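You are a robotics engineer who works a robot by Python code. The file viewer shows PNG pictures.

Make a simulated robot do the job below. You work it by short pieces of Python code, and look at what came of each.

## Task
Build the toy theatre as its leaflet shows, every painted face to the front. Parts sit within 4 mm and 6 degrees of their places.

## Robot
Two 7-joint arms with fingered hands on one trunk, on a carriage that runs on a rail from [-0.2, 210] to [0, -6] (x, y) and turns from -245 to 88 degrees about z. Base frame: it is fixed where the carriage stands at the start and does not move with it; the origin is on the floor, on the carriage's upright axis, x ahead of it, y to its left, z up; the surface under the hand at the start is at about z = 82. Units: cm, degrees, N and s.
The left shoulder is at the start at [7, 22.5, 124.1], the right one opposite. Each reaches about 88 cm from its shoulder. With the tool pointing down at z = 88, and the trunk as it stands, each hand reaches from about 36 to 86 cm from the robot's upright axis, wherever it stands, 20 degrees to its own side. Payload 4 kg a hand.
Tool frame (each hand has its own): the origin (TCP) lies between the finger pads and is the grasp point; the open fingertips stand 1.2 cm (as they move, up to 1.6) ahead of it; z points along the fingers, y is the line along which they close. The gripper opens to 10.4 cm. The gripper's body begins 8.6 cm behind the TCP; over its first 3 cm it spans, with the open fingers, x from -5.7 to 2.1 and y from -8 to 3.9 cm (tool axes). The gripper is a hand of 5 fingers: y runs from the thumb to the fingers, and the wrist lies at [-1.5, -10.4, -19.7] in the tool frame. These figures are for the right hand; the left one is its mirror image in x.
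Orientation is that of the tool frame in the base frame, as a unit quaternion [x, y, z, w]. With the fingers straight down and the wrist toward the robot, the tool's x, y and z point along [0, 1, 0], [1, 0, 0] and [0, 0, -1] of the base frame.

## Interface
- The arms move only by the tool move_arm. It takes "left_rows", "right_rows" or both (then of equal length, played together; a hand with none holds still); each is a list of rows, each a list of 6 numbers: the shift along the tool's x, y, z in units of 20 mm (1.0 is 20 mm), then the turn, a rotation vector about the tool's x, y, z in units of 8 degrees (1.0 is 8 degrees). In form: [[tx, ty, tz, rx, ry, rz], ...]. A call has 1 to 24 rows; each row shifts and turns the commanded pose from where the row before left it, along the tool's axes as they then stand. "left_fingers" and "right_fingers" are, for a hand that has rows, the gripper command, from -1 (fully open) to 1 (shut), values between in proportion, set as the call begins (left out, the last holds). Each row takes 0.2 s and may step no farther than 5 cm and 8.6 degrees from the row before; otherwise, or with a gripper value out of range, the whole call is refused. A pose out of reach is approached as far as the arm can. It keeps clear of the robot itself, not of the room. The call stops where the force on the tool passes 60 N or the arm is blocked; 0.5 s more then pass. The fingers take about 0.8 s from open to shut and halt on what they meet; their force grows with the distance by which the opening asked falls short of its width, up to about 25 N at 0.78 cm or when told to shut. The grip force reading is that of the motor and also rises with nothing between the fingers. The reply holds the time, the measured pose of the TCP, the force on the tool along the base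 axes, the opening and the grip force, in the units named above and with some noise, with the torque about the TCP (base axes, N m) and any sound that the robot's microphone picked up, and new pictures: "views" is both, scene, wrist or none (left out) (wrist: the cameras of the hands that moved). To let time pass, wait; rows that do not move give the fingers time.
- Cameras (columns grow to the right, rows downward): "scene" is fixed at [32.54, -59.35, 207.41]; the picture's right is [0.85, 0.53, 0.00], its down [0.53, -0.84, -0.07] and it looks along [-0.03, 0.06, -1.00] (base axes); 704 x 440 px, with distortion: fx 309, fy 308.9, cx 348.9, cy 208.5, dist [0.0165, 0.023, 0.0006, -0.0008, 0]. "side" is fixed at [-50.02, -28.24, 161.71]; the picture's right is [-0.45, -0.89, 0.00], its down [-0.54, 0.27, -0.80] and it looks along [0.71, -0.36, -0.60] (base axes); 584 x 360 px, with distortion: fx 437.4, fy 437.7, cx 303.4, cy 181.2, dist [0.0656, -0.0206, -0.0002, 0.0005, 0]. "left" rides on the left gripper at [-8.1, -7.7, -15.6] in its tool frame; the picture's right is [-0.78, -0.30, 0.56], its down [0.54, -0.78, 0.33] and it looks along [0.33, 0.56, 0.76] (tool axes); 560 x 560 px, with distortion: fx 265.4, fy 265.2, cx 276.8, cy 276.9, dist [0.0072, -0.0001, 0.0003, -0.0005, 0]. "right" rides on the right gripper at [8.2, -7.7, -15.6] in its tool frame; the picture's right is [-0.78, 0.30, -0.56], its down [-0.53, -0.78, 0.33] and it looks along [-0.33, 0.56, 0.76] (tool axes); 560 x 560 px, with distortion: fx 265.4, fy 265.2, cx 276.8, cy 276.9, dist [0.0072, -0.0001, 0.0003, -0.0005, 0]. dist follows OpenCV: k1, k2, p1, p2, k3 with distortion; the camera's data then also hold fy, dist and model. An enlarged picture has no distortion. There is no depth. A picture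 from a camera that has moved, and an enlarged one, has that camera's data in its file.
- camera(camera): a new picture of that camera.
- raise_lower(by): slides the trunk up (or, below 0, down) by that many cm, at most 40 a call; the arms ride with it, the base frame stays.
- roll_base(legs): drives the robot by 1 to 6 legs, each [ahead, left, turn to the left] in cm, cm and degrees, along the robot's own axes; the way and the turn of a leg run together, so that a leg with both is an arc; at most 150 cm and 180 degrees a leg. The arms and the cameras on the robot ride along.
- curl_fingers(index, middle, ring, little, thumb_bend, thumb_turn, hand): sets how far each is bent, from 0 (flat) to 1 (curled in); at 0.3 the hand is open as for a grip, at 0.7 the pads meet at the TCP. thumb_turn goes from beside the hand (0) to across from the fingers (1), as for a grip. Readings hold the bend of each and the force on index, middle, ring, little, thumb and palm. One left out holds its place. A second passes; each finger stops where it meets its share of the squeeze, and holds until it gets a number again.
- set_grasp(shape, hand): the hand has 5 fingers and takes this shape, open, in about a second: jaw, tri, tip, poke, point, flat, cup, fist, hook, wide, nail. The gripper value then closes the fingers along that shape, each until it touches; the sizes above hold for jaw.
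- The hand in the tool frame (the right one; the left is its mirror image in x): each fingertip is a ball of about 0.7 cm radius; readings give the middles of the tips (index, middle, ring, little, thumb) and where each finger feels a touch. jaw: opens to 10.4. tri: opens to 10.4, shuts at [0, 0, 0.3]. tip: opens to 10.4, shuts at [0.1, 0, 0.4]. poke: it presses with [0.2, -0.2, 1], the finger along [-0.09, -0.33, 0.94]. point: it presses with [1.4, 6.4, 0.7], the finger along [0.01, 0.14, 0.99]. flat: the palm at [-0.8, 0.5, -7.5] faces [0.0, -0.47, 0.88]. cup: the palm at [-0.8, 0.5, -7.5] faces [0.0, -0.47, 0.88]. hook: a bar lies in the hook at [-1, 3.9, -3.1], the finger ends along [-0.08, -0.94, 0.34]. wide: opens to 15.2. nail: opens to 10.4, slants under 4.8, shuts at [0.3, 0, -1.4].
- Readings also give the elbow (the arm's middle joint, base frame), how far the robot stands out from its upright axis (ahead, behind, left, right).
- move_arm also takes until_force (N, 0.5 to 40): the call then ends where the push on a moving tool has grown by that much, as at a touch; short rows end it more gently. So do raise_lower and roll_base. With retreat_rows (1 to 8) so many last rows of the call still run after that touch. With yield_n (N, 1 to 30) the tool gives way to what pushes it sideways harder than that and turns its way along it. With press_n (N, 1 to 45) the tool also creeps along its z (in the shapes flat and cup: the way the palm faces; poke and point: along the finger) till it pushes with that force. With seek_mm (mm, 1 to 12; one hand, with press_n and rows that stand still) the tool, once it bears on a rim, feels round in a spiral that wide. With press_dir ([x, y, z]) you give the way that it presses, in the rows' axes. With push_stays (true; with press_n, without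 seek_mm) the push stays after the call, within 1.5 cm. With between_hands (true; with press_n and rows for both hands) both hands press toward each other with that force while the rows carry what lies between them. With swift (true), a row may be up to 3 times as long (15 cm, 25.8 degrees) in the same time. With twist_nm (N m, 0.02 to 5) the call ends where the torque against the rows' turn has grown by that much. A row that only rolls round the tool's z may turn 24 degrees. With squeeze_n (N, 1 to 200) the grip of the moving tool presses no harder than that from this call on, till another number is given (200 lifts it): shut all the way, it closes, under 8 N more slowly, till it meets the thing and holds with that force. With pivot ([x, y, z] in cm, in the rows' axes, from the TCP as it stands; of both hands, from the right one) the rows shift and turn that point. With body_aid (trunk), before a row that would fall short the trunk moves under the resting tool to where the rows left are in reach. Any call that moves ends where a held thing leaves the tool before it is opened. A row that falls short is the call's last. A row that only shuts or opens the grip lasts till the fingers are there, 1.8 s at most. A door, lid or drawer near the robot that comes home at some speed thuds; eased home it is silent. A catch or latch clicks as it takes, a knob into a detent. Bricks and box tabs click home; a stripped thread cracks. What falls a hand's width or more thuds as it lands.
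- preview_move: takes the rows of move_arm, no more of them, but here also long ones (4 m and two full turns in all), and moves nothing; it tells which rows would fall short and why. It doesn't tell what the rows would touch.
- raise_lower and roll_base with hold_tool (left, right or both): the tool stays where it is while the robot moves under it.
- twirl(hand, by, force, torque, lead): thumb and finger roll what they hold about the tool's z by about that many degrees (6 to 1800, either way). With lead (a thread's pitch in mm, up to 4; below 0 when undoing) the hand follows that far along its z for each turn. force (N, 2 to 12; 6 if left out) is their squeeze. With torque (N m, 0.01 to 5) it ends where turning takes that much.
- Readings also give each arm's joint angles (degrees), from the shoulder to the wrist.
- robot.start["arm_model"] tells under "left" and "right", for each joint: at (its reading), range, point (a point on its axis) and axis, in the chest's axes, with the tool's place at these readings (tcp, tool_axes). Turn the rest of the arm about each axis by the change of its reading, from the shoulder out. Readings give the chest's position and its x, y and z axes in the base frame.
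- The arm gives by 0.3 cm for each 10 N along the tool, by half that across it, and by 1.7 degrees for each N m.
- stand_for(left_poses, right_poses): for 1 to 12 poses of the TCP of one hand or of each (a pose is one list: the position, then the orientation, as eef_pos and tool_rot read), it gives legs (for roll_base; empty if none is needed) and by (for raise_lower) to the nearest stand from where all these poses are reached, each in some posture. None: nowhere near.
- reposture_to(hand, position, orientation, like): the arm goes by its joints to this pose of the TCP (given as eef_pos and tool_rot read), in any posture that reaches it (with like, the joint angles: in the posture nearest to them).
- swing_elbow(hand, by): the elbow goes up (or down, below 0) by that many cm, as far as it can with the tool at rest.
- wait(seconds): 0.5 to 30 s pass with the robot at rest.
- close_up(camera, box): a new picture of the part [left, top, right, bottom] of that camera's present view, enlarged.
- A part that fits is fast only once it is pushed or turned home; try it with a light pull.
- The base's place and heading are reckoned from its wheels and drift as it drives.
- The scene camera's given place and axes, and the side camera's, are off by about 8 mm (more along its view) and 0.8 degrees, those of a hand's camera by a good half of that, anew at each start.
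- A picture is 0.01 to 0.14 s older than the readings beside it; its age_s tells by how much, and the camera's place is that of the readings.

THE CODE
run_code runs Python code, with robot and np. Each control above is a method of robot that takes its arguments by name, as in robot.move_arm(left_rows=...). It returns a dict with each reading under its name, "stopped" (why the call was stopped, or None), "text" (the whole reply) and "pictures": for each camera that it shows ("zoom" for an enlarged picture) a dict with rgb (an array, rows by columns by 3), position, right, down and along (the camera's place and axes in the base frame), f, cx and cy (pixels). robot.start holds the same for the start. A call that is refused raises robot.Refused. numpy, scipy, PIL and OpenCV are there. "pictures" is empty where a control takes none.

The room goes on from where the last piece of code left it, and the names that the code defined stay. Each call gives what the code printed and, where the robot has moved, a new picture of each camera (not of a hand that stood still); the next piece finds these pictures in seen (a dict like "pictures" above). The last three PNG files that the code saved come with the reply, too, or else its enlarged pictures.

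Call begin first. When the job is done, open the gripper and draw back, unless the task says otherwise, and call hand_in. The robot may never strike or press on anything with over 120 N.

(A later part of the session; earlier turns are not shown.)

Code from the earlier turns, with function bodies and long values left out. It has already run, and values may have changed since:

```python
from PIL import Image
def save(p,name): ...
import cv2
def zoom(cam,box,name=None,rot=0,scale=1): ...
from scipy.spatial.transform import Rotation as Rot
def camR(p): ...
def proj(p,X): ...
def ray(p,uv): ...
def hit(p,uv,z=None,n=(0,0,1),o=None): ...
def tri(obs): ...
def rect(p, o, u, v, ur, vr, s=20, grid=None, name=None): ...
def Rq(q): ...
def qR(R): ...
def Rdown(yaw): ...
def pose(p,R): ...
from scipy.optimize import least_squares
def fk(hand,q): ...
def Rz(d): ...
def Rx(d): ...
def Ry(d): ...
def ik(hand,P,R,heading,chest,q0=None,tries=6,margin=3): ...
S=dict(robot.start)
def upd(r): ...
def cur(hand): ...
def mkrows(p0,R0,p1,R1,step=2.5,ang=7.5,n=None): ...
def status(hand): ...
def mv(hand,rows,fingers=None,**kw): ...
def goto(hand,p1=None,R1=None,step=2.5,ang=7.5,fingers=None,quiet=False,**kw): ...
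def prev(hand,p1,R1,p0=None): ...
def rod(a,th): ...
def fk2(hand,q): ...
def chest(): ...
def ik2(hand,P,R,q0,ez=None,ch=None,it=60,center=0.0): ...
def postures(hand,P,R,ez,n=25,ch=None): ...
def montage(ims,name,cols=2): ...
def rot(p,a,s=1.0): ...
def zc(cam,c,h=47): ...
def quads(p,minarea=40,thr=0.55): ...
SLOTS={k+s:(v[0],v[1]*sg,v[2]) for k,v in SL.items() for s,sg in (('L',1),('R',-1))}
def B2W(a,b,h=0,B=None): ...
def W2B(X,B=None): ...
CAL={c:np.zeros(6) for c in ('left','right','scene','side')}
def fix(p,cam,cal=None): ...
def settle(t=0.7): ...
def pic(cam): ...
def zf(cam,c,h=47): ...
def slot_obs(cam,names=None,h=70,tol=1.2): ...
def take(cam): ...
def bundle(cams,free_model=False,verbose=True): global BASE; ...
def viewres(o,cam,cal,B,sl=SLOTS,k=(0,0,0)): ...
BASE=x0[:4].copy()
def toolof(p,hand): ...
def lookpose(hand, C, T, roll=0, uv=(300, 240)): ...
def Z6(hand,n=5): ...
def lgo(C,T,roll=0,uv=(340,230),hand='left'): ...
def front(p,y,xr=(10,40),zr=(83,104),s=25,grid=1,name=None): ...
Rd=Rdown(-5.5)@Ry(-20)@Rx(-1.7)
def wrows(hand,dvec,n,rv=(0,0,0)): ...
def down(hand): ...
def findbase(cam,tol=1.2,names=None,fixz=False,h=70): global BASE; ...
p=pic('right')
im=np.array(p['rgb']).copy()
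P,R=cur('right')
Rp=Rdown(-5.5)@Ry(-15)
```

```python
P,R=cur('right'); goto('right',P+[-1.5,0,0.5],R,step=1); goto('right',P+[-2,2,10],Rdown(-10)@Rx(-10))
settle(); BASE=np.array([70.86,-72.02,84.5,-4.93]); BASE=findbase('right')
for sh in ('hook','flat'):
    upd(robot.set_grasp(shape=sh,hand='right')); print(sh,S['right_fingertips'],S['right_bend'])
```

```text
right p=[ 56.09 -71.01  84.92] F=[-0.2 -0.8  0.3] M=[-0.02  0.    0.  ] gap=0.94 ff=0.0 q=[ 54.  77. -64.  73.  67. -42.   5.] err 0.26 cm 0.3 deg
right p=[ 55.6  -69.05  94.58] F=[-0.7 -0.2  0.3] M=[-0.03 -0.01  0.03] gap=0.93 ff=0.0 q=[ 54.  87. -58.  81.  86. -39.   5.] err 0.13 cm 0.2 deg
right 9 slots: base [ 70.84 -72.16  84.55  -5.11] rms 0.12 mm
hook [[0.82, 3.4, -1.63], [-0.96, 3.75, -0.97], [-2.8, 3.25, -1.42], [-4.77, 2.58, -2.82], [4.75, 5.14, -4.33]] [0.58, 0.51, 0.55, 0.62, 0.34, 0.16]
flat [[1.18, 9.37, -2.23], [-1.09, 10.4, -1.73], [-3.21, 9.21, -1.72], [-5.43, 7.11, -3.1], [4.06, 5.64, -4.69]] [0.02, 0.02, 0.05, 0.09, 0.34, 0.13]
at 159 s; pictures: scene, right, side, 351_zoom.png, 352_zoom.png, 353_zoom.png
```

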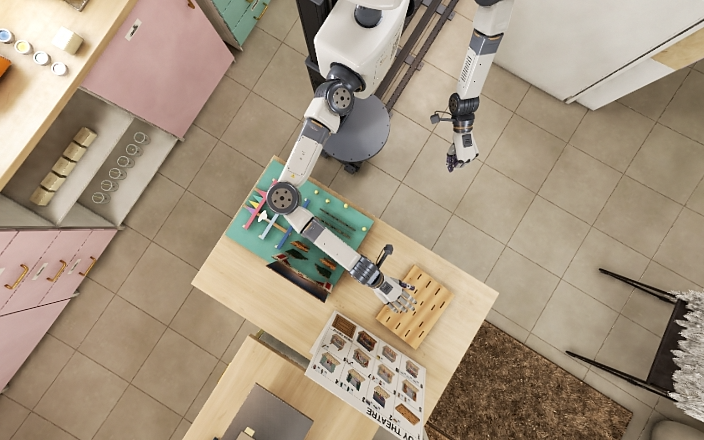

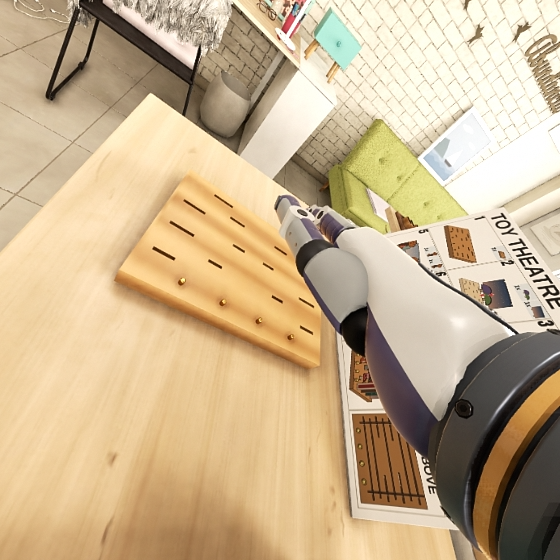

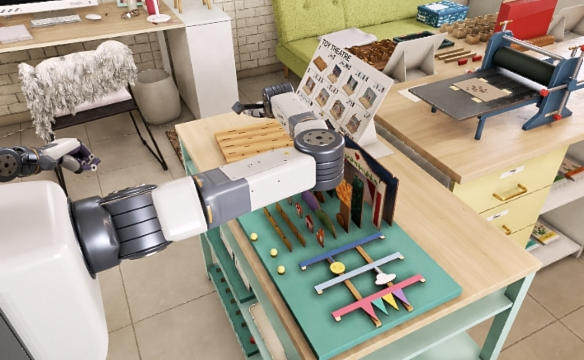

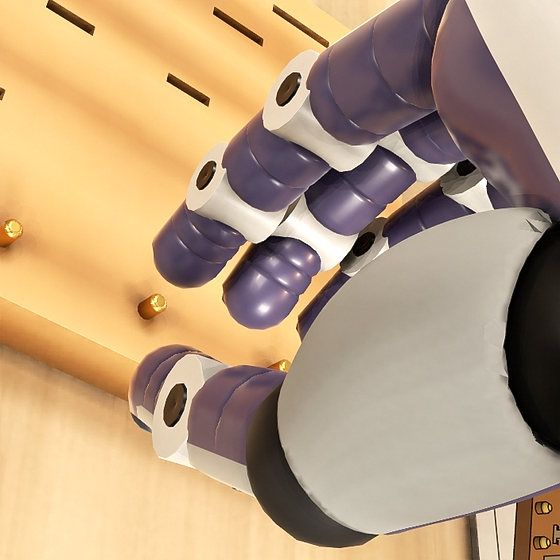

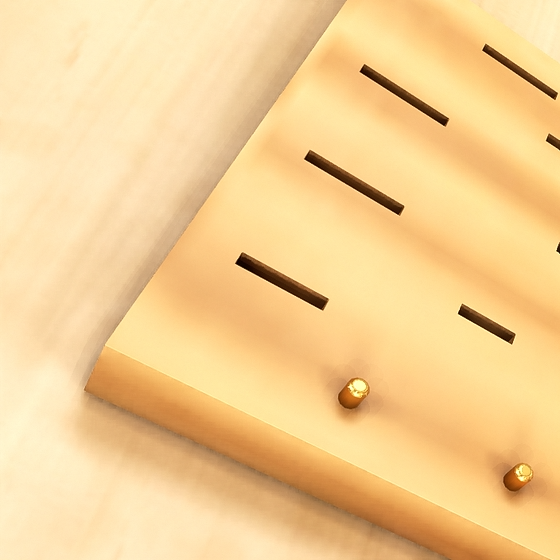

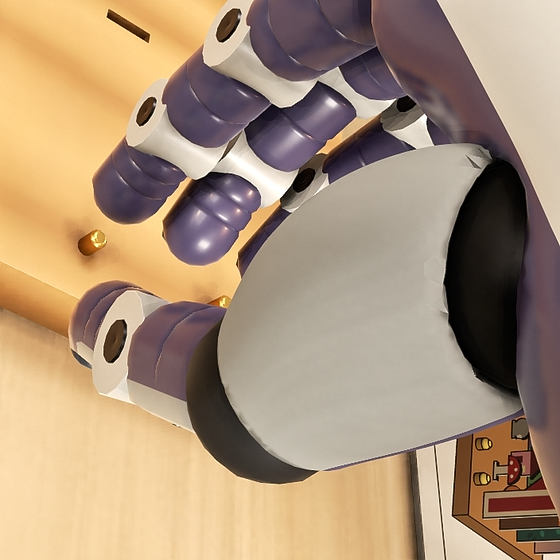

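```python
Rf=Rdown(-35)@Rx(-15)@Ry(-7); tipm=np.array([-1.0,9.5,-1.9])
tgt=B2W(-1.1,0,0.7)
P=tgt-Rf@tipm; print(P,prev('right',P,Rf))
goto('right',P+[0,0,8],Rf); goto('right',P+[0,0,1.5],Rf)
goto('right',P+[0,0,-0.8],Rf,step=0.2,until_force=4)
mv('right',[[0]*6]*8,press_n=14,press_dir=down('right')); print(status('right'),S['right_finger forces'],S['right_fingertips'])
mv('right',wrows('right',[-2.85,0.95,0],10),press_n=14,press_dir=down('right')); print(status('right'),S['right_finger forces'],S['right_fingertips'])
def overlay(cam,name='a.png'):
    p=pic(cam); im=np.array(p['rgb']).copy()
    for n,v in SLOTS.items(): cv2.circle(im,tuple(int(t) for t in proj(p,B2W(*v[:2]))[0]),2,(255,0,0),-1)
    Image.fromarray(im).save(name)
overlay('right')
```

```text
[ 63.09 -66.48  80.85] every row is in reach
right fingertips at the last pose, as now bent (base frame): [[70.9, -70.2, 85.4], [70.5, -72.7, 85.3], [68.2, -73.7, 85.4], [65.0, -74.0, 86.3], [69.3, -65.2, 86.4]]
right p=[ 63.06 -66.44  88.94] F=[-0.4  0.8  0.7] M=[ 0.   -0.03 -0.05] gap=9.62 ff=0.1 q=[ 55.  68. -59.  79.  31. -56.  59.] err 0.10 cm 0.5 deg
right p=[ 63.21 -66.46  82.26] F=[-0.3  0.3  0.2] M=[-0.02 -0.03  0.  ] gap=9.62 ff=0.1 q=[ 49.  64. -60.  73.  26. -50.  63.] err 0.15 cm 0.4 deg
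right p=[ 63.19 -66.53  80.26] F=[-0.5 -0.1  2.2] M=[-0.1  -0.18 -0.02] gap=0.02 ff=0.0 q=[ 47.  63. -60.  71.  23. -47.  66.] err 0.23 cm 0.5 deg
right p=[ 63.08 -66.49  79.36] F=[-1.   0.  12.5] M=[-0.57 -0.97 -0.09] gap=0.02 ff=0.1 q=[ 45.  62. -59.  71.  19. -46.  70.] [6.2, 5.9, 0.3, 0.0, 0.8, 0.0] [[1.2, 9.85, -2.68], [-1.09, 10.78, -2.25], [-3.29, 9.8, -2.43], [-5.51, 7.49, -3.54], [4.07, 5.76, -4.65]]
right p=[ 60.5  -65.67  79.75] F=[ 5.  -1.7 14. ] M=[-0.62 -0.84  0.13] gap=9.62 ff=0.0 q=[ 42.  67. -59.  79.  17. -48.  74.] [7.6, 6.6, 0.0, 0.0, 0.1, 0.0] [[1.24, 9.58, -2.4], [-1.02, 10.64, -1.83], [-3.22, 9.69, -2.39], [-5.51, 7.49, -3.54], [4.07, 5.75, -4.75]]
at 169 s; pictures: scene, right, side, a.png
```

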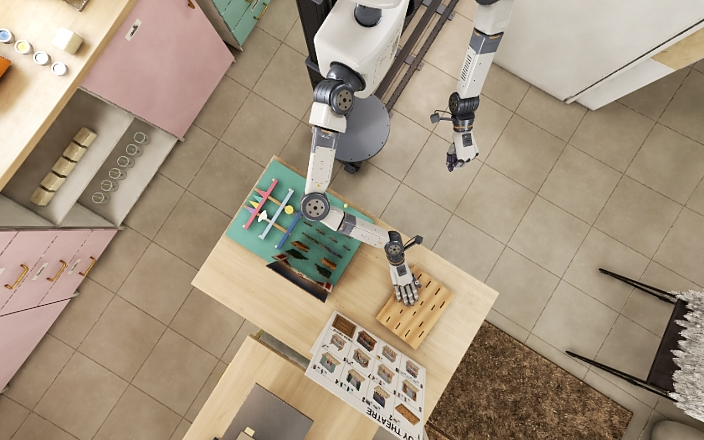

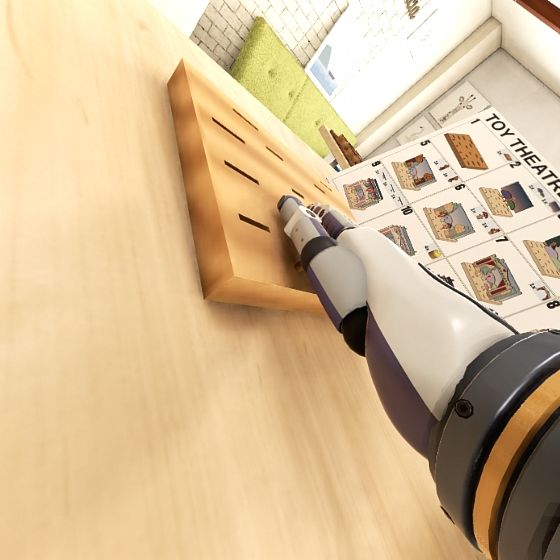

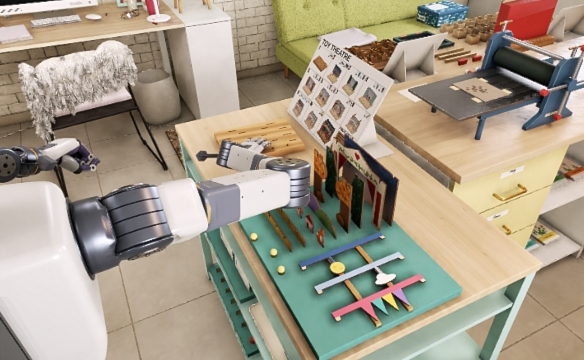

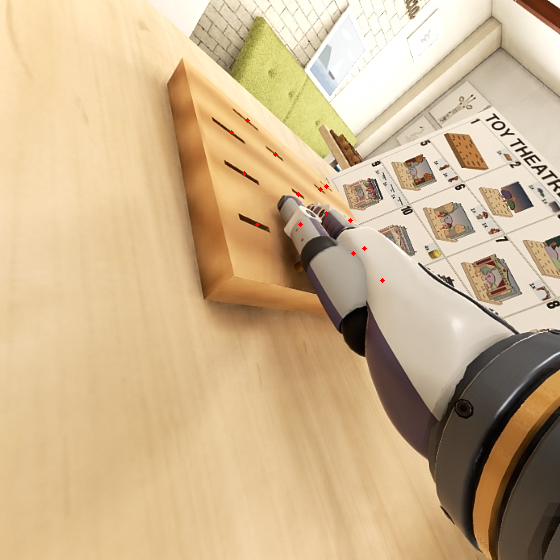

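```python
P,R=cur('right'); goto('right',P+[0,0,8],R,step=1.5); goto('right',[56,-62,102],Rdown(-25)@Rx(-15))
upd(robot.curl_fingers(index=0.5,middle=0.45,ring=0.41,little=0.3,hand='right')); print(S['right_fingertips'])
r=upd(robot.roll_base(legs=[[0,0,15]])); print(S['robot x, y, heading'],status('right'))
goto('right',[60,-62,102],Rdown(-25)@Rx(-22))
settle(); BASE=findbase('right')
p=pic('right'); z=zf('right',proj(p,B2W(-1,0))[0],130)
rect(z,B2W(0,0),Rz(BASE[3])[:,0],-Rz(BASE[3])[:,1],(-13,11),(-15,15),s=30,grid=1,name='a.png');
```

```text
right p=[ 60.54 -65.87  86.58] F=[-0.5  0.2  0.2] M=[ 0.01  0.02 -0.02] gap=0.00 ff=0.0 q=[ 47.  71. -56.  84.  28. -55.  63.] err 1.19 cm 2.4 deg
right p=[ 55.9  -61.89 102.  ] F=[0.  0.2 0.4] M=[0.02 0.02 0.  ] gap=0.00 ff=0.1 q=[ 55.  88. -50. 102.  54. -56.  48.] err 0.15 cm 0.2 deg
[[0.59, 4.99, 0.37], [-1.25, 5.72, 0.86], [-2.77, 5.34, 0.06], [-4.81, 6.08, -2.26], [4.14, 5.7, -4.69]]
[-0.11, -6.24, 15.3] right p=[ 68.6  -45.42 101.93] F=[ 0.8  0.8 -1.1] M=[0.05 0.   0.  ] gap=4.83 ff=0.2 q=[ 55.  88. -50. 102.  54. -56.  48.]
right p=[ 59.98 -61.99 101.96] F=[-0.3 -1.3 -0.2] M=[-0.03  0.01 -0.01] gap=4.97 ff=0.0 q=[ 52. 113. -65. 105.  46. -35.  68.] err 0.05 cm 0.3 deg
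right 14 slots: base [ 70.87 -72.12  84.51  -5.14] rms 0.11 mm
at 179 s; pictures: scene, right, left, side, a.png
```

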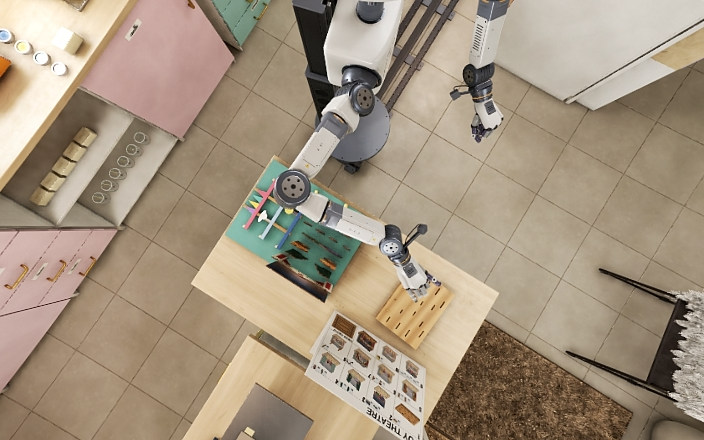

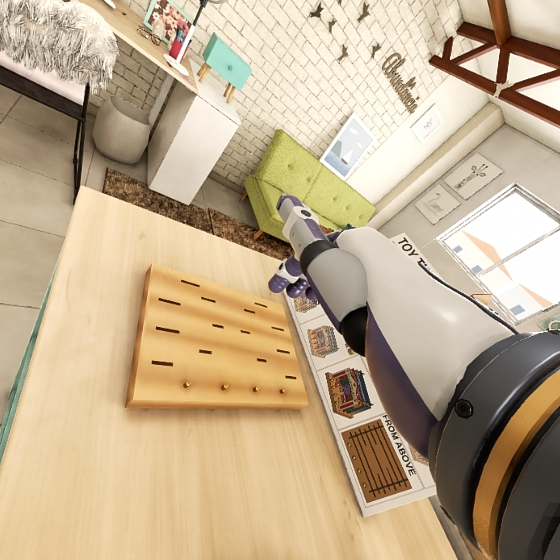

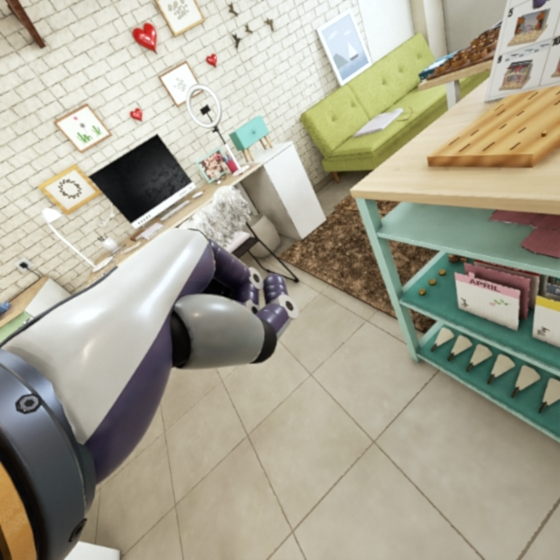

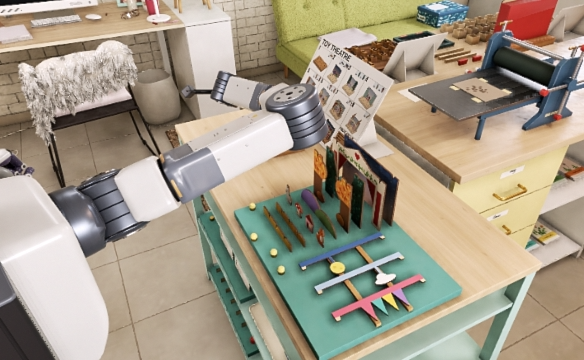

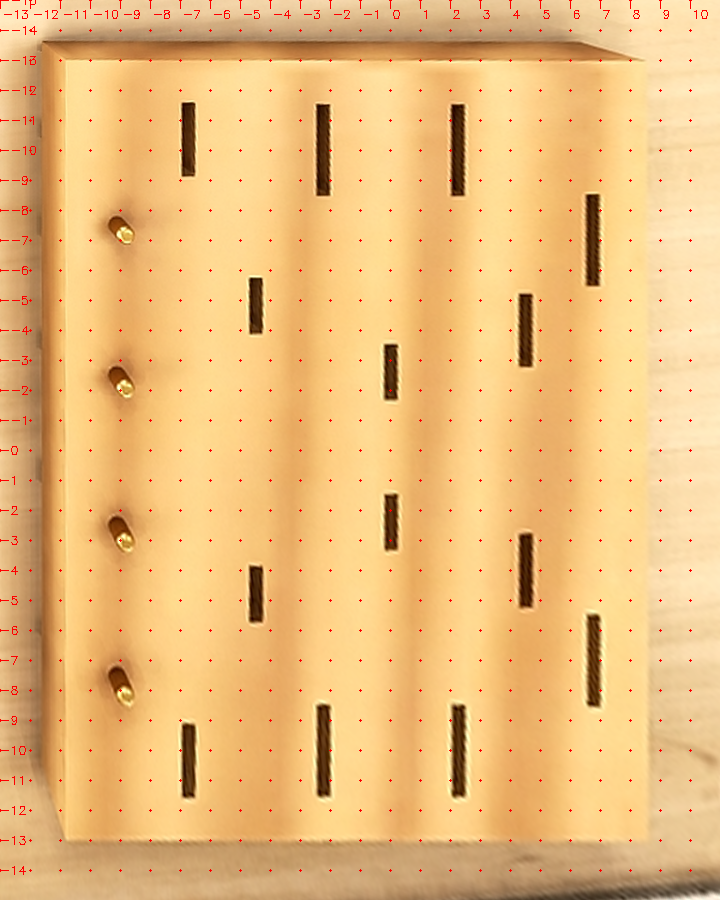

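```python
Rh=Rdown(-22)@Rx(-18)@Ry(-5)
def tipsW(hand,P=None,R=None):
    P0,R0=cur(hand); P=P0 if P is None else P; R=R0 if R is None else R
    return P+np.array(S[hand+'_fingertips'])@R.T
upd(robot.curl_fingers(index=0.58,middle=0.58,ring=0.49,little=0.3,hand='right')); settle(); print(S['right_fingertips'],S['right_bend'])
t=tipsW('right',np.zeros(3),Rh)@Rz(BASE[3]); print(t)
P=B2W(10.0,-1.0,-1.0)-tipsW('right',np.zeros(3),Rh)[:3].mean(0); print(P,prev('right',P,Rh))
```

```text
[[0.61, 2.35, 0.35], [-1.13, 2.35, 0.34], [-2.7, 3.56, 0.08], [-4.71, 5.65, -1.79], [4.05, 5.68, -4.73]] [0.57, 0.57, 0.49, 0.3, 0.33, 0.13]
[[ 2.43 -0.13  0.34]
 [ 1.87 -1.78  0.5 ]
 [ 2.41 -3.55  1.25]
 [ 3.18 -5.7   3.83]
 [ 5.17  3.08  5.9 ]]
[ 78.68 -72.    82.81] right hand would fall short: row 12 (row 12: the arm is stretched; short by 1.5 cm and 0.0 degrees; the last pose is in reach with the trunk moved by -5.0 cm; with body_aid the robot looks for a place from which the rows are in reach)
right fingertips at the last pose, as now bent (base frame): [[81.2, -72.5, 83.2], [80.5, -74.0, 83.4], [80.7, -75.8, 84.2], [81.3, -78.0, 86.8], [84.2, -69.5, 88.8]]
at 180 s; pictures: scene, right, side
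```

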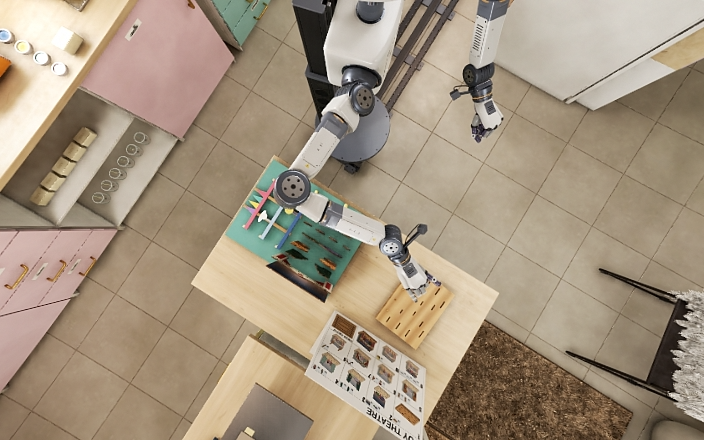

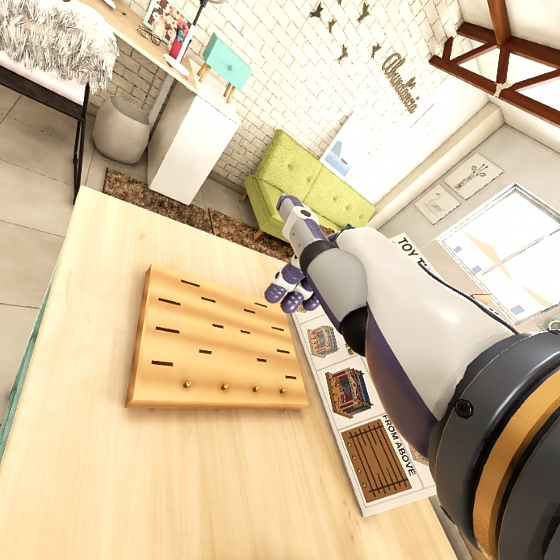

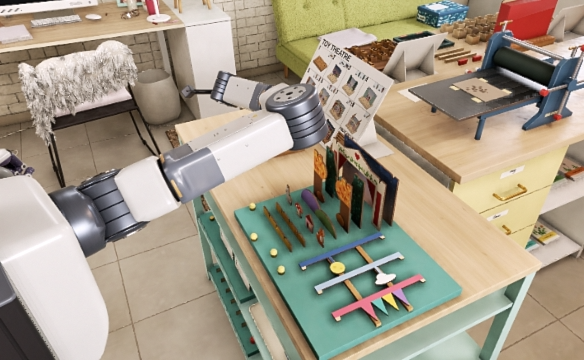

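```python
upd(robot.raise_lower(by=-5)); print(S['chest position'],S['right_elbow'])
Rh=Rdown(-20)@Rx(-25)@Ry(3)
upd(robot.curl_fingers(index=0.53,middle=0.505,ring=0.44,little=0.3,hand='right')); settle(); print(S['right_fingertips'],S['right_bend'])
t=tipsW('right',np.zeros(3),Rh)@Rz(BASE[3]); print(t)
Ph=B2W(9.9,0,-0.9)-tipsW('right',np.zeros(3),Rh)[:3].mean(0); print(Ph,prev('right',Ph,Rh))
```

```text
[-0.0, -5.85, 110.86] [12.82, -59.22, 118.4]
[[0.58, 2.86, 0.37], [-1.16, 3.31, 0.36], [-2.73, 4.22, -0.1], [-4.71, 5.65, -1.79], [4.05, 5.68, -4.73]] [0.53, 0.5, 0.44, 0.3, 0.33, 0.13]
[[ 2.8  -0.12  0.9 ]
 [ 2.78 -1.92  1.02]
 [ 3.01 -3.63  1.74]
 [ 3.09 -5.78  3.78]
 [ 3.93  2.88  6.87]]
[ 78.05 -70.87  82.39] every row is in reach
right fingertips at the last pose, as now bent (base frame): [[80.8, -71.3, 83.2], [80.6, -73.1, 83.3], [80.7, -74.8, 84.0], [80.5, -77.0, 86.1], [82.2, -68.5, 89.2]]
at 183 s; pictures: scene, right, left, side
```

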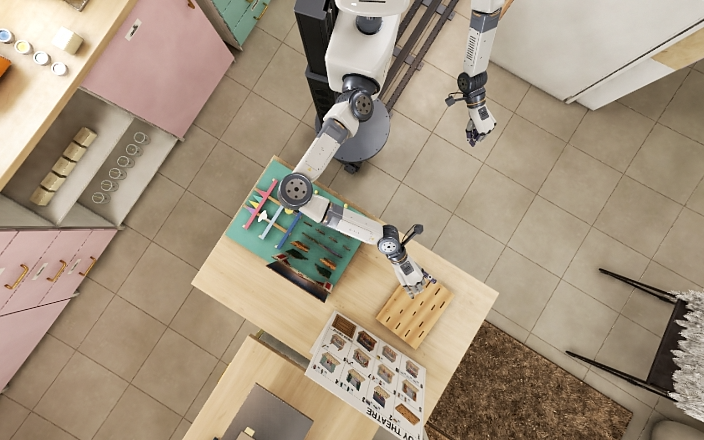

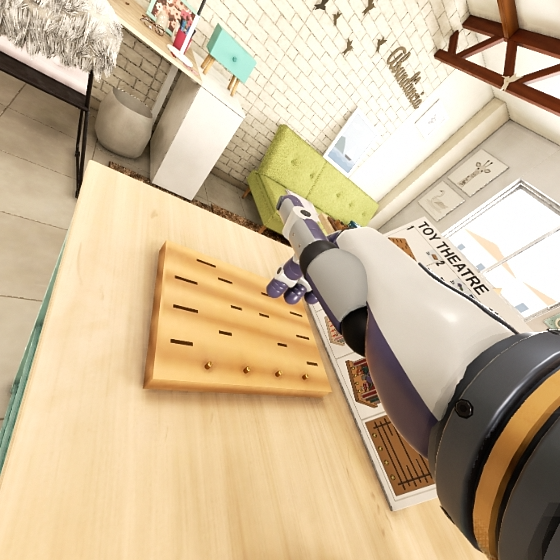

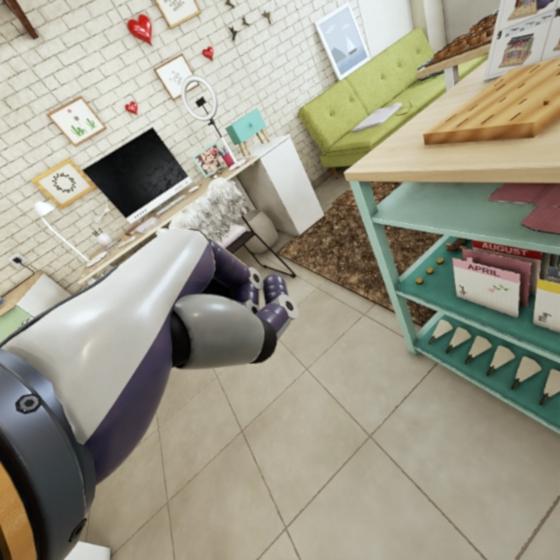

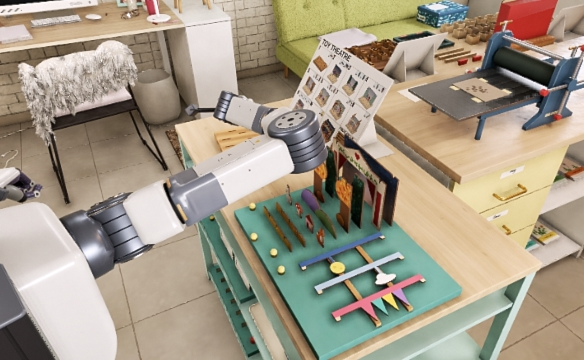

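```python
Ph=Ph+[0,0,0.25]
goto('right',Ph+[0,0,5],Rh); goto('right',Ph,Rh,step=0.4,until_force=4)
print(S['right_finger forces'])
mv('right',wrows('right',[-7.2,1.7,0],18),until_force=15); print(status('right'),S['right_finger forces'],S['right_fingertips'])
zs=zf('scene',proj(pic('scene'),[65,-70,84.5])[0],60)
rect(zs,[0,0,84.5],[1,0,0],[0,-1,0],(35,85),(45,92),s=15,grid=5,name='a.png');
```

```text
right p=[ 77.95 -70.88  87.57] F=[-0.5 -0.4  0.7] M=[-0.03  0.02 -0.01] gap=5.23 ff=0.1 q=[ 56.  71. -53.  36.  91. -22.  -9.] err 0.12 cm 0.2 deg
right p=[ 78.16 -70.88  82.55] F=[-0.6 -0.1  0.2] M=[-0.04 -0.01  0.01] gap=5.23 ff=0.1 q=[ 52.  65. -47.  28. 100. -20. -23.] err 0.14 cm 0.1 deg
[0.0, 0.0, 0.0, 0.0, 0.1, 0.0]
right p=[ 71.17 -69.23  82.66] F=[1.7 0.4 1.2] M=[ 0.02 -0.03  0.05] gap=5.32 ff=1.3 q=[ 32.  85. -54.  61.  57.  -8.  46.] [0.4, 2.3, 0.1, 0.0, 0.0, 0.1] [[0.72, 2.78, 0.49], [-0.74, 3.09, 0.5], [-2.7, 4.11, 0.01], [-4.71, 5.65, -1.79], [4.05, 5.68, -4.73]]
at 193 s; pictures: scene, right, side, a.png
```

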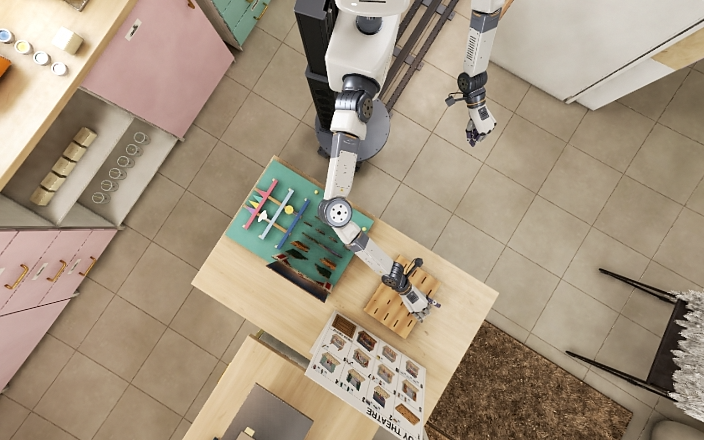

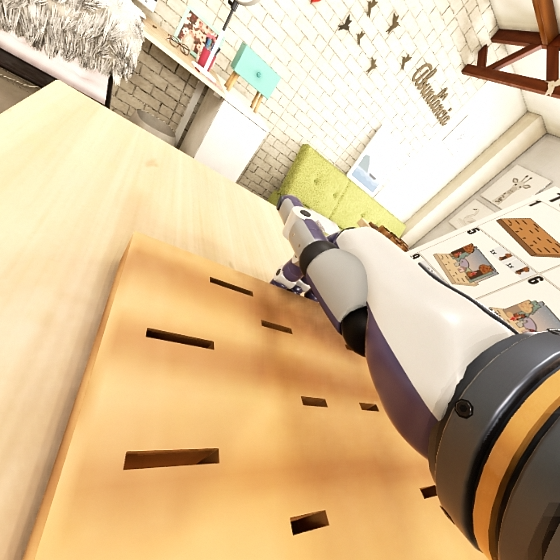

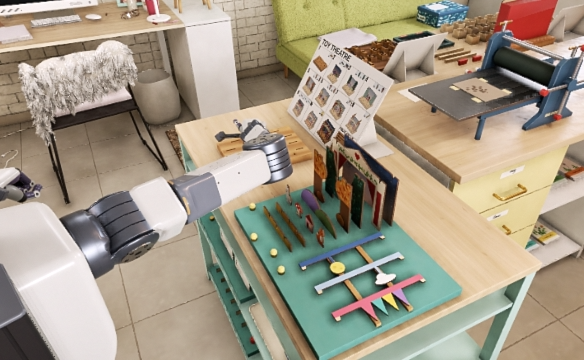

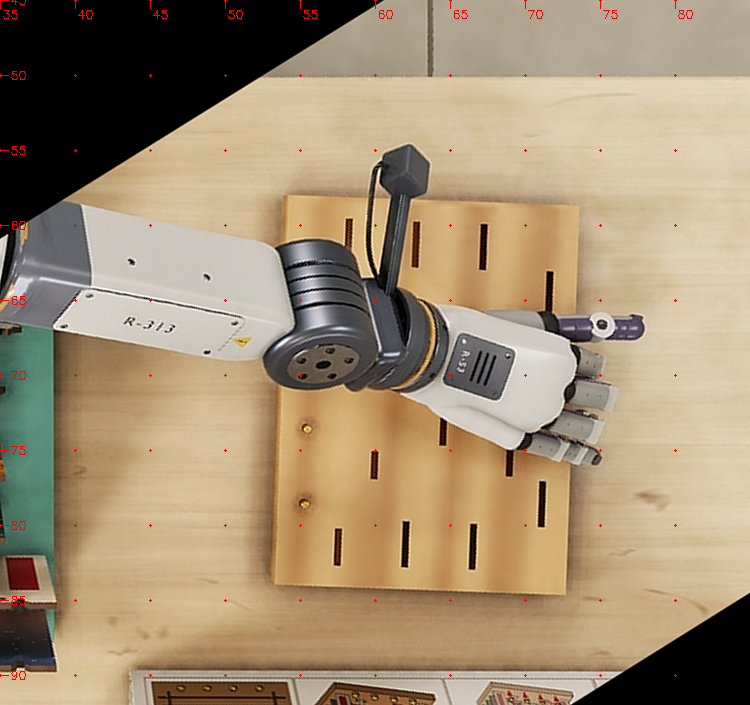

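```python
upd(robot.swing_elbow(hand='right',by=-4)); print(status('right'),S['right_elbow'])
mv('right',wrows('right',[-6,1.2,0],15),until_force=15); print(status('right'),S['right_finger forces'])
P,R=cur('right'); goto('right',P+[0.8,0,0],R,step=0.4); goto('right',P+[0.8,0,5],R)
goto('right',[53,-64,98],Rdown(-35)@Rx(-10))
def basefromscene(guess):
    global BASE
    BASE=np.array(guess,float)
    z=zf('scene',proj(pic('scene'),BASE[:3])[0],55); pts=[]
    for cc in quads(z):
        P=np.array([hit(z,t,84.5)[:2] for t in cc]).astype(np.float32); rr=cv2.minAreaRect(P)
        if 1.5<max(rr[1])<3.4 and 0.3<min(rr[1])<0.6: pts.append(list(rr[0])+[max(rr[1])])
    pts=np.array(pts); sl=np.array(list(SLOTS.values())); best=None
    for yaw in np.arange(guess[3]-15,guess[3]+15,1.0):
        M=sl[:,:2]@Rz(yaw)[:2,:2].T
        for pnt in pts:
            for m in M:
                t=pnt[:2]-m; d=np.linalg.norm(pts[:,None,:2]-(M+t)[None],axis=2)+np.abs(pts[:,None,2]-sl[None,:,2]); c=np.minimum(d.min(1),0.8).sum()+0.01*np.linalg.norm(t-guess[:2])
                if best is None or c<best[0]: best=(c,t,yaw)
    BASE=np.array([best[1][0],best[1][1],84.5,best[2]]); print(len(pts),'scene guess',BASE)
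settle(); basefromscene([58.5,-70,84.5,0]); BASE=findbase('right')
```

```text
right p=[ 70.93 -69.21  82.59] F=[ 0.  -0.7  0.6] M=[ 0.   -0.02  0.02] gap=5.26 ff=0.2 q=[  4.  79. -15.  61.  64. -14.  27.] [23.71, -57.43, 104.54]
right p=[ 64.98 -68.03  82.54] F=[-0.3  0.   0.6] M=[ 0.02 -0.01  0.01] gap=5.29 ff=0.1 q=[-42.  73.  32.  77.  48. -18.  39.] [0.0, 0.1, 0.1, 0.0, 0.1, 0.1]
right p=[ 65.72 -68.14  82.62] F=[-0.2 -0.6  0.1] M=[ 0.02 -0.01  0.01] gap=5.29 ff=0.1 q=[-40.  75.  29.  76.  48. -17.  40.] err 0.15 cm 0.2 deg
right p=[ 65.93 -67.84  87.39] F=[-0.2 -1.2 -0.7] M=[-0.03 -0.01 -0.01] gap=5.29 ff=0.0 q=[-46.  74.  43.  80.  54. -25.  32.] err 0.28 cm 0.1 deg
right p=[ 52.89 -64.08  98.14] F=[0.4 0.3 0.3] M=[ 0.01 -0.03  0.02] gap=5.29 ff=0.1 q=[-46.  64.  73. 107.  49. -80.  36.] err 0.20 cm 0.1 deg
9 scene guess [ 58.04 -70.86  84.5    2.  ]
right 13 slots: base [ 58.06 -70.88  84.46   1.85] rms 0.10 mm
at 202 s; pictures: scene, right, side, 401_zoom.png, 402_zoom.png, 403_zoom.png
```

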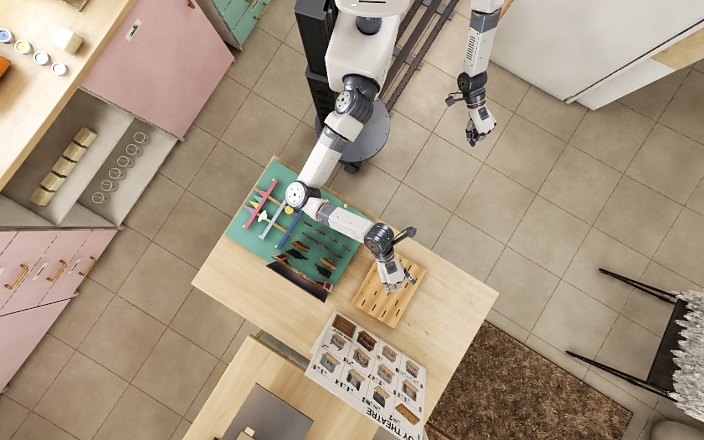

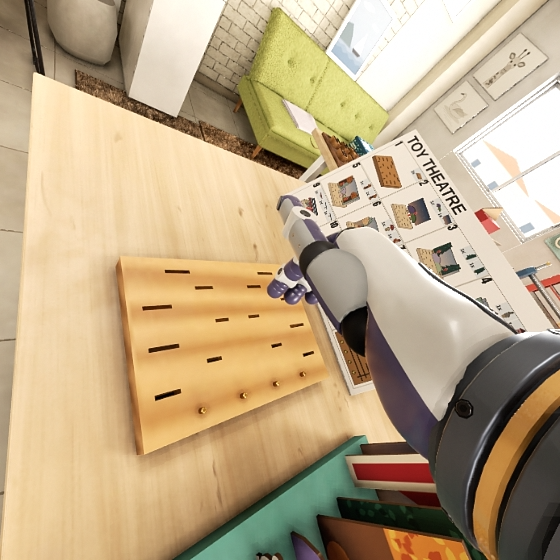

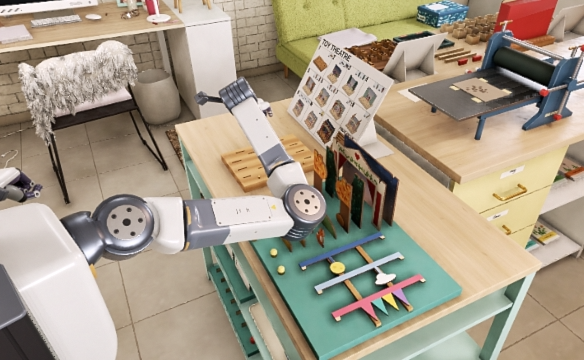

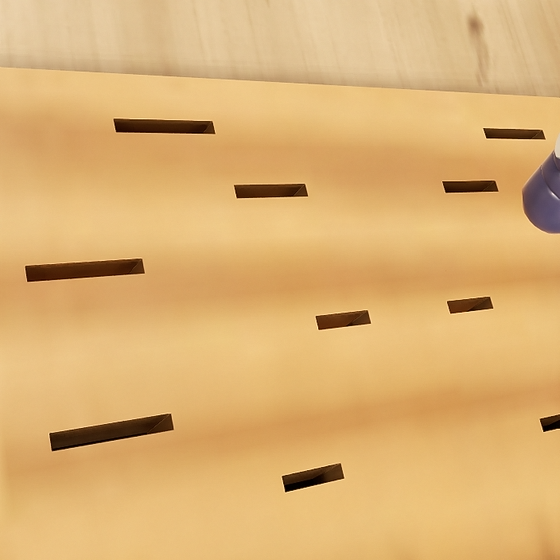

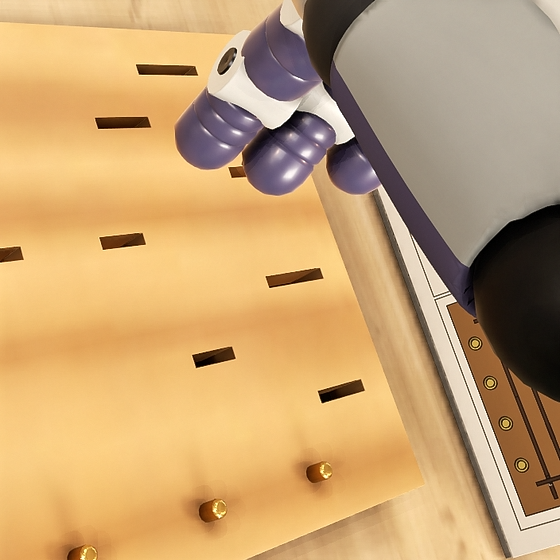

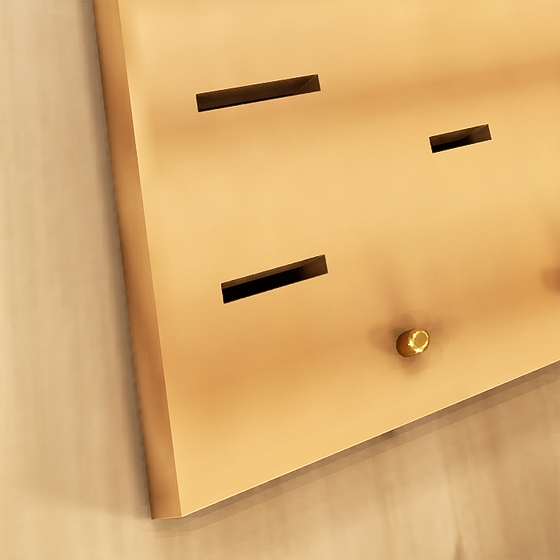

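```python
print(S['right_elbow'])
upd(robot.raise_lower(by=14)); print(status('right'),S['right_elbow'],S['chest position'])
upd(robot.swing_elbow(hand='right',by=8)); print(status('right'),S['right_elbow'])
goto('right',[60,-50,112],Rdown(-25)@Rx(-10)); print(S['right_elbow'])
r=upd(robot.roll_base(legs=[[0,0,-20]])); print(S['robot x, y, heading'],status('right'),S['right_elbow'])
P,R=cur('right'); q,e,el=ik2('right',P,R,[70,60,-55,90,50,-70,50],ez=126); print(q,e,el)
```

```text
[12.27, -58.36, 101.15]
right p=[ 52.81 -64.07 111.93] F=[ 0.4  0.4 -0.5] M=[ 0.02 -0.03 -0.03] gap=5.29 ff=0.1 q=[-46.  64.  73. 107.  49. -80.  37.] [12.12, -58.51, 115.15] [0.04, -5.97, 124.78]
right p=[ 52.85 -63.97 112.04] F=[-1.   0.4 -0.3] M=[-0.04 -0.04  0.01] gap=5.29 ff=0.0 q=[-64.  66.  84. 107.  54. -74.  42.] [10.69, -59.63, 118.73]
right p=[ 59.88 -49.96 112.04] F=[ 0.  -0.2 -0.7] M=[0.   0.01 0.02] gap=5.29 ff=0.0 q=[-46.  80.  60. 113.  51. -77.  54.] err 0.13 cm 0.2 deg
[19.18, -58.97, 120.93]
[-0.02, -5.82, -4.6] right p=[ 41.31 -67.85 112.04] F=[ 0.7  0.  -0.2] M=[-0.01 -0.02  0.03] gap=5.29 ff=0.0 q=[-46.  80.  60. 113.  51. -77.  54.] [-0.19, -62.37, 121.11]
[ 79.24  99.38 -72.   113.16  54.8  -69.37  59.9 ] 3.721158636844884e-05 [ -1.19 -62.43 126.04]
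at 209 s; pictures: scene, right, left, side
```

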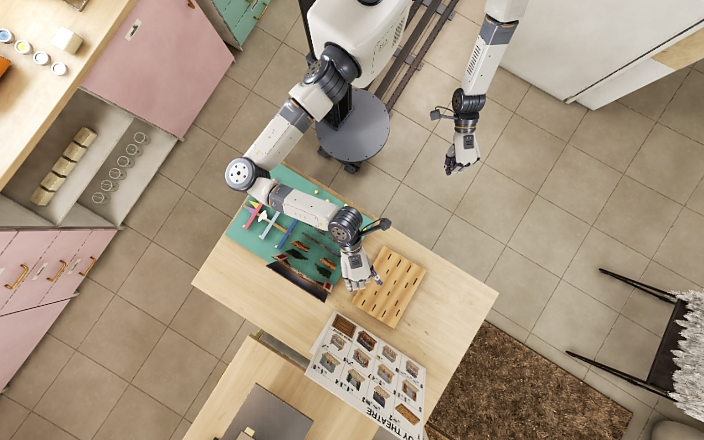

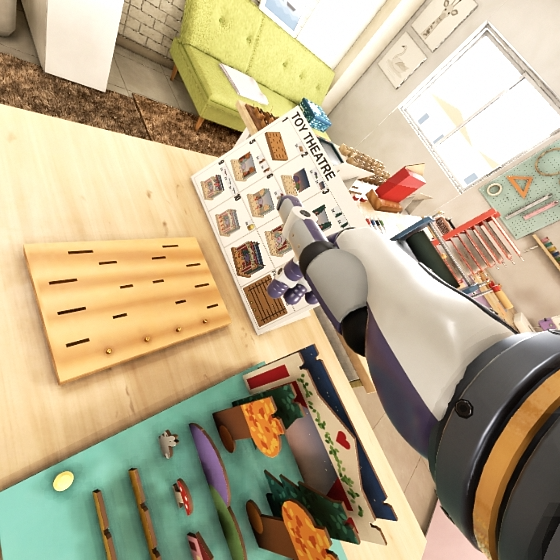

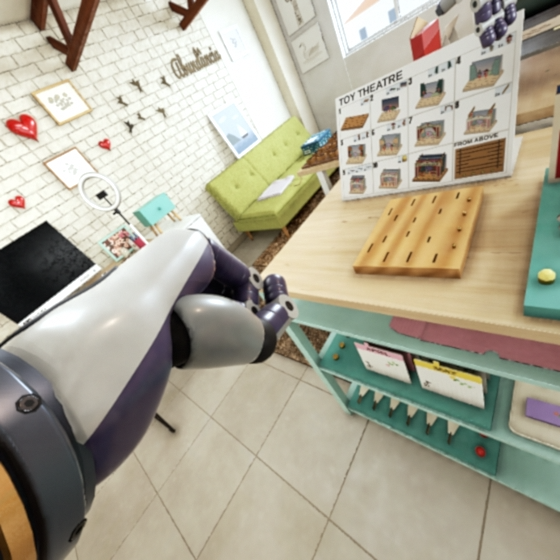

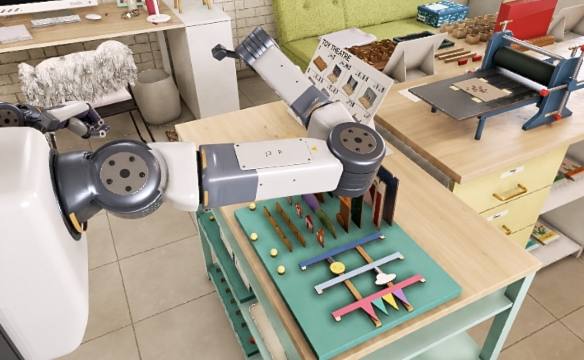

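```python
goto('right',[52,-60,118],Rdown(-35)@Rx(-10))
r=upd(robot.roll_base(legs=[[0,0,-10.4]])); print(S['robot x, y, heading'],status('right'),S['right_elbow'])
def repose(hand,P,R,q0,ez):
    q,e,el=ik2(hand,P,R,q0,ez=ez); print('plan',np.round(q),round(e,3),el)
    r=upd(robot.reposture_to(hand=hand,position=[float(t) for t in P],orientation=[float(t) for t in qR(R)],like=[float(t) for t in q])); print(status(hand),S[hand+'_elbow'])
repose('right',[50,-64,116],Rdown(-45)@Rx(-15),[70,60,-55,90,50,-70,50],124)
for q,el in postures('left',[55,-20,108],Rdown(-40)@Rx(-15),118): print(np.round(q),el)
print(status('left'))
```

```text
right p=[ 51.93 -60.03 117.97] F=[0.  0.3 0.2] M=[-0.02  0.02  0.02] gap=5.29 ff=0.1 q=[-45. 103.  57. 104.  63. -72.  58.] err 0.08 cm 0.3 deg
[0.16, -5.84, -15.5] right p=[ 41.18 -68.65 117.89] F=[0.4 0.1 0.4] M=[-0.03  0.01  0.01] gap=5.29 ff=0.0 q=[-45. 103.  57. 104.  62. -72.  58.] [-0.66, -63.04, 130.4]
plan [ 85.  65. -70. 100.  44. -80.  62.] 0.0 [  8.43 -62.79 123.97]
right p=[ 49.98 -64.1  116.  ] F=[ 0.4 -0.3 -0.3] M=[ 0.   -0.03  0.02] gap=5.29 ff=0.0 q=[-65. 115.  72. 100.  53. -71.  70.] [7.18, -62.21, 130.48]
[ 77.  33. -75. 114.  40. -72.  58.] [ 45.05  22.33 117.99]
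[  77.   33.  -75.  114. -140.   72. -122.] [ 45.05  22.33 117.99]
left p=[ 45.23 -35.29 107.99] F=[-1.1 -0.9  0. ] M=[-0.01 -0.01  0.01] gap=9.61 ff=0.1 q=[ 137.  -12. -146.  108.  164.   30.    5.]
at 217 s; pictures: scene, right, left, side
```

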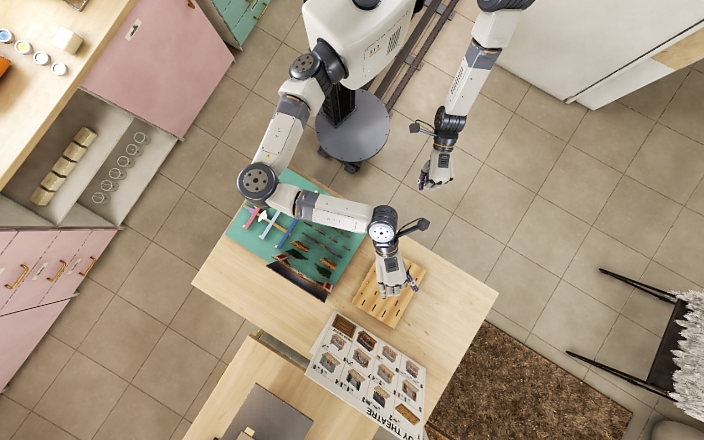

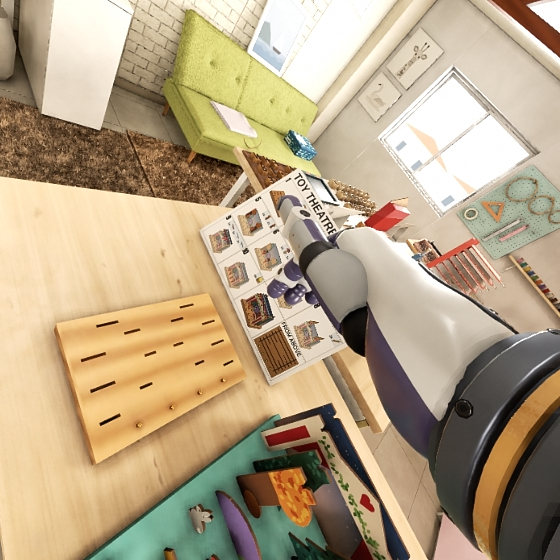

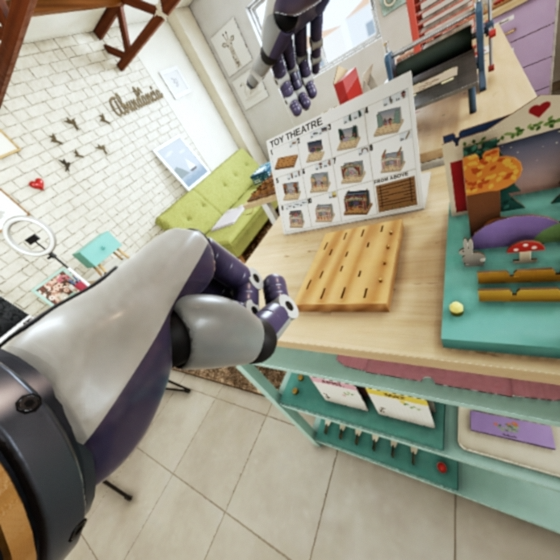

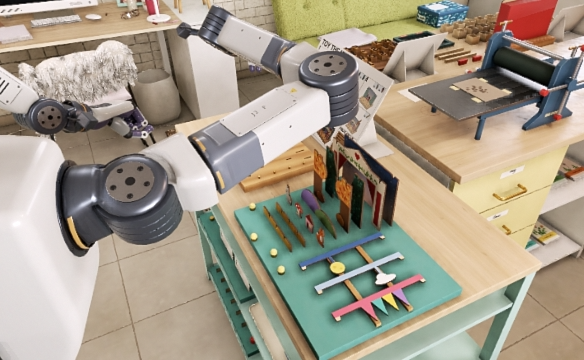

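```python
repose('left',[55,-20,110],Rdown(-40)@Rx(-15),[77,33,-75,114,40,-72,58],119)
goto('right',[36,-68,120],Rdown(-45)@Rx(-15))
P,R=cur('right')
repose('right',P,R,[70,80,-55,110,50,-70,50],S['right_elbow'][2]-1)
```

```text
plan [ 79.  32. -73. 114.  43. -73.  57.] 0.0 [ 45.28  22.11 118.99]
left p=[ 55.08 -19.91 110.04] F=[ 0.  -1.4  0.4] M=[-0.02  0.02 -0.01] gap=9.61 ff=0.0 q=[ 78.  32. -72. 114.  43. -74.  56.] [45.55, 21.83, 118.59]
right p=[ 35.91 -67.88 120.04] F=[1.  0.3 0.3] M=[-0.03  0.02 -0.01] gap=5.29 ff=0.0 q=[-42.  91.  62. 116.  57. -78.  55.] err 0.16 cm 0.1 deg
plan [ 54.  88. -32. 116.  56. -79.  54.] 0.0 [ -5.54 -63.   125.28]
right p=[ 35.95 -67.87 120.03] F=[-0.8  0.2 -0.7] M=[0.01 0.02 0.01] gap=5.29 ff=0.0 q=[-68.  91.  89. 115.  57. -79.  55.] [-5.47, -62.73, 125.67]
at 227 s; pictures: scene, right, left, side
```

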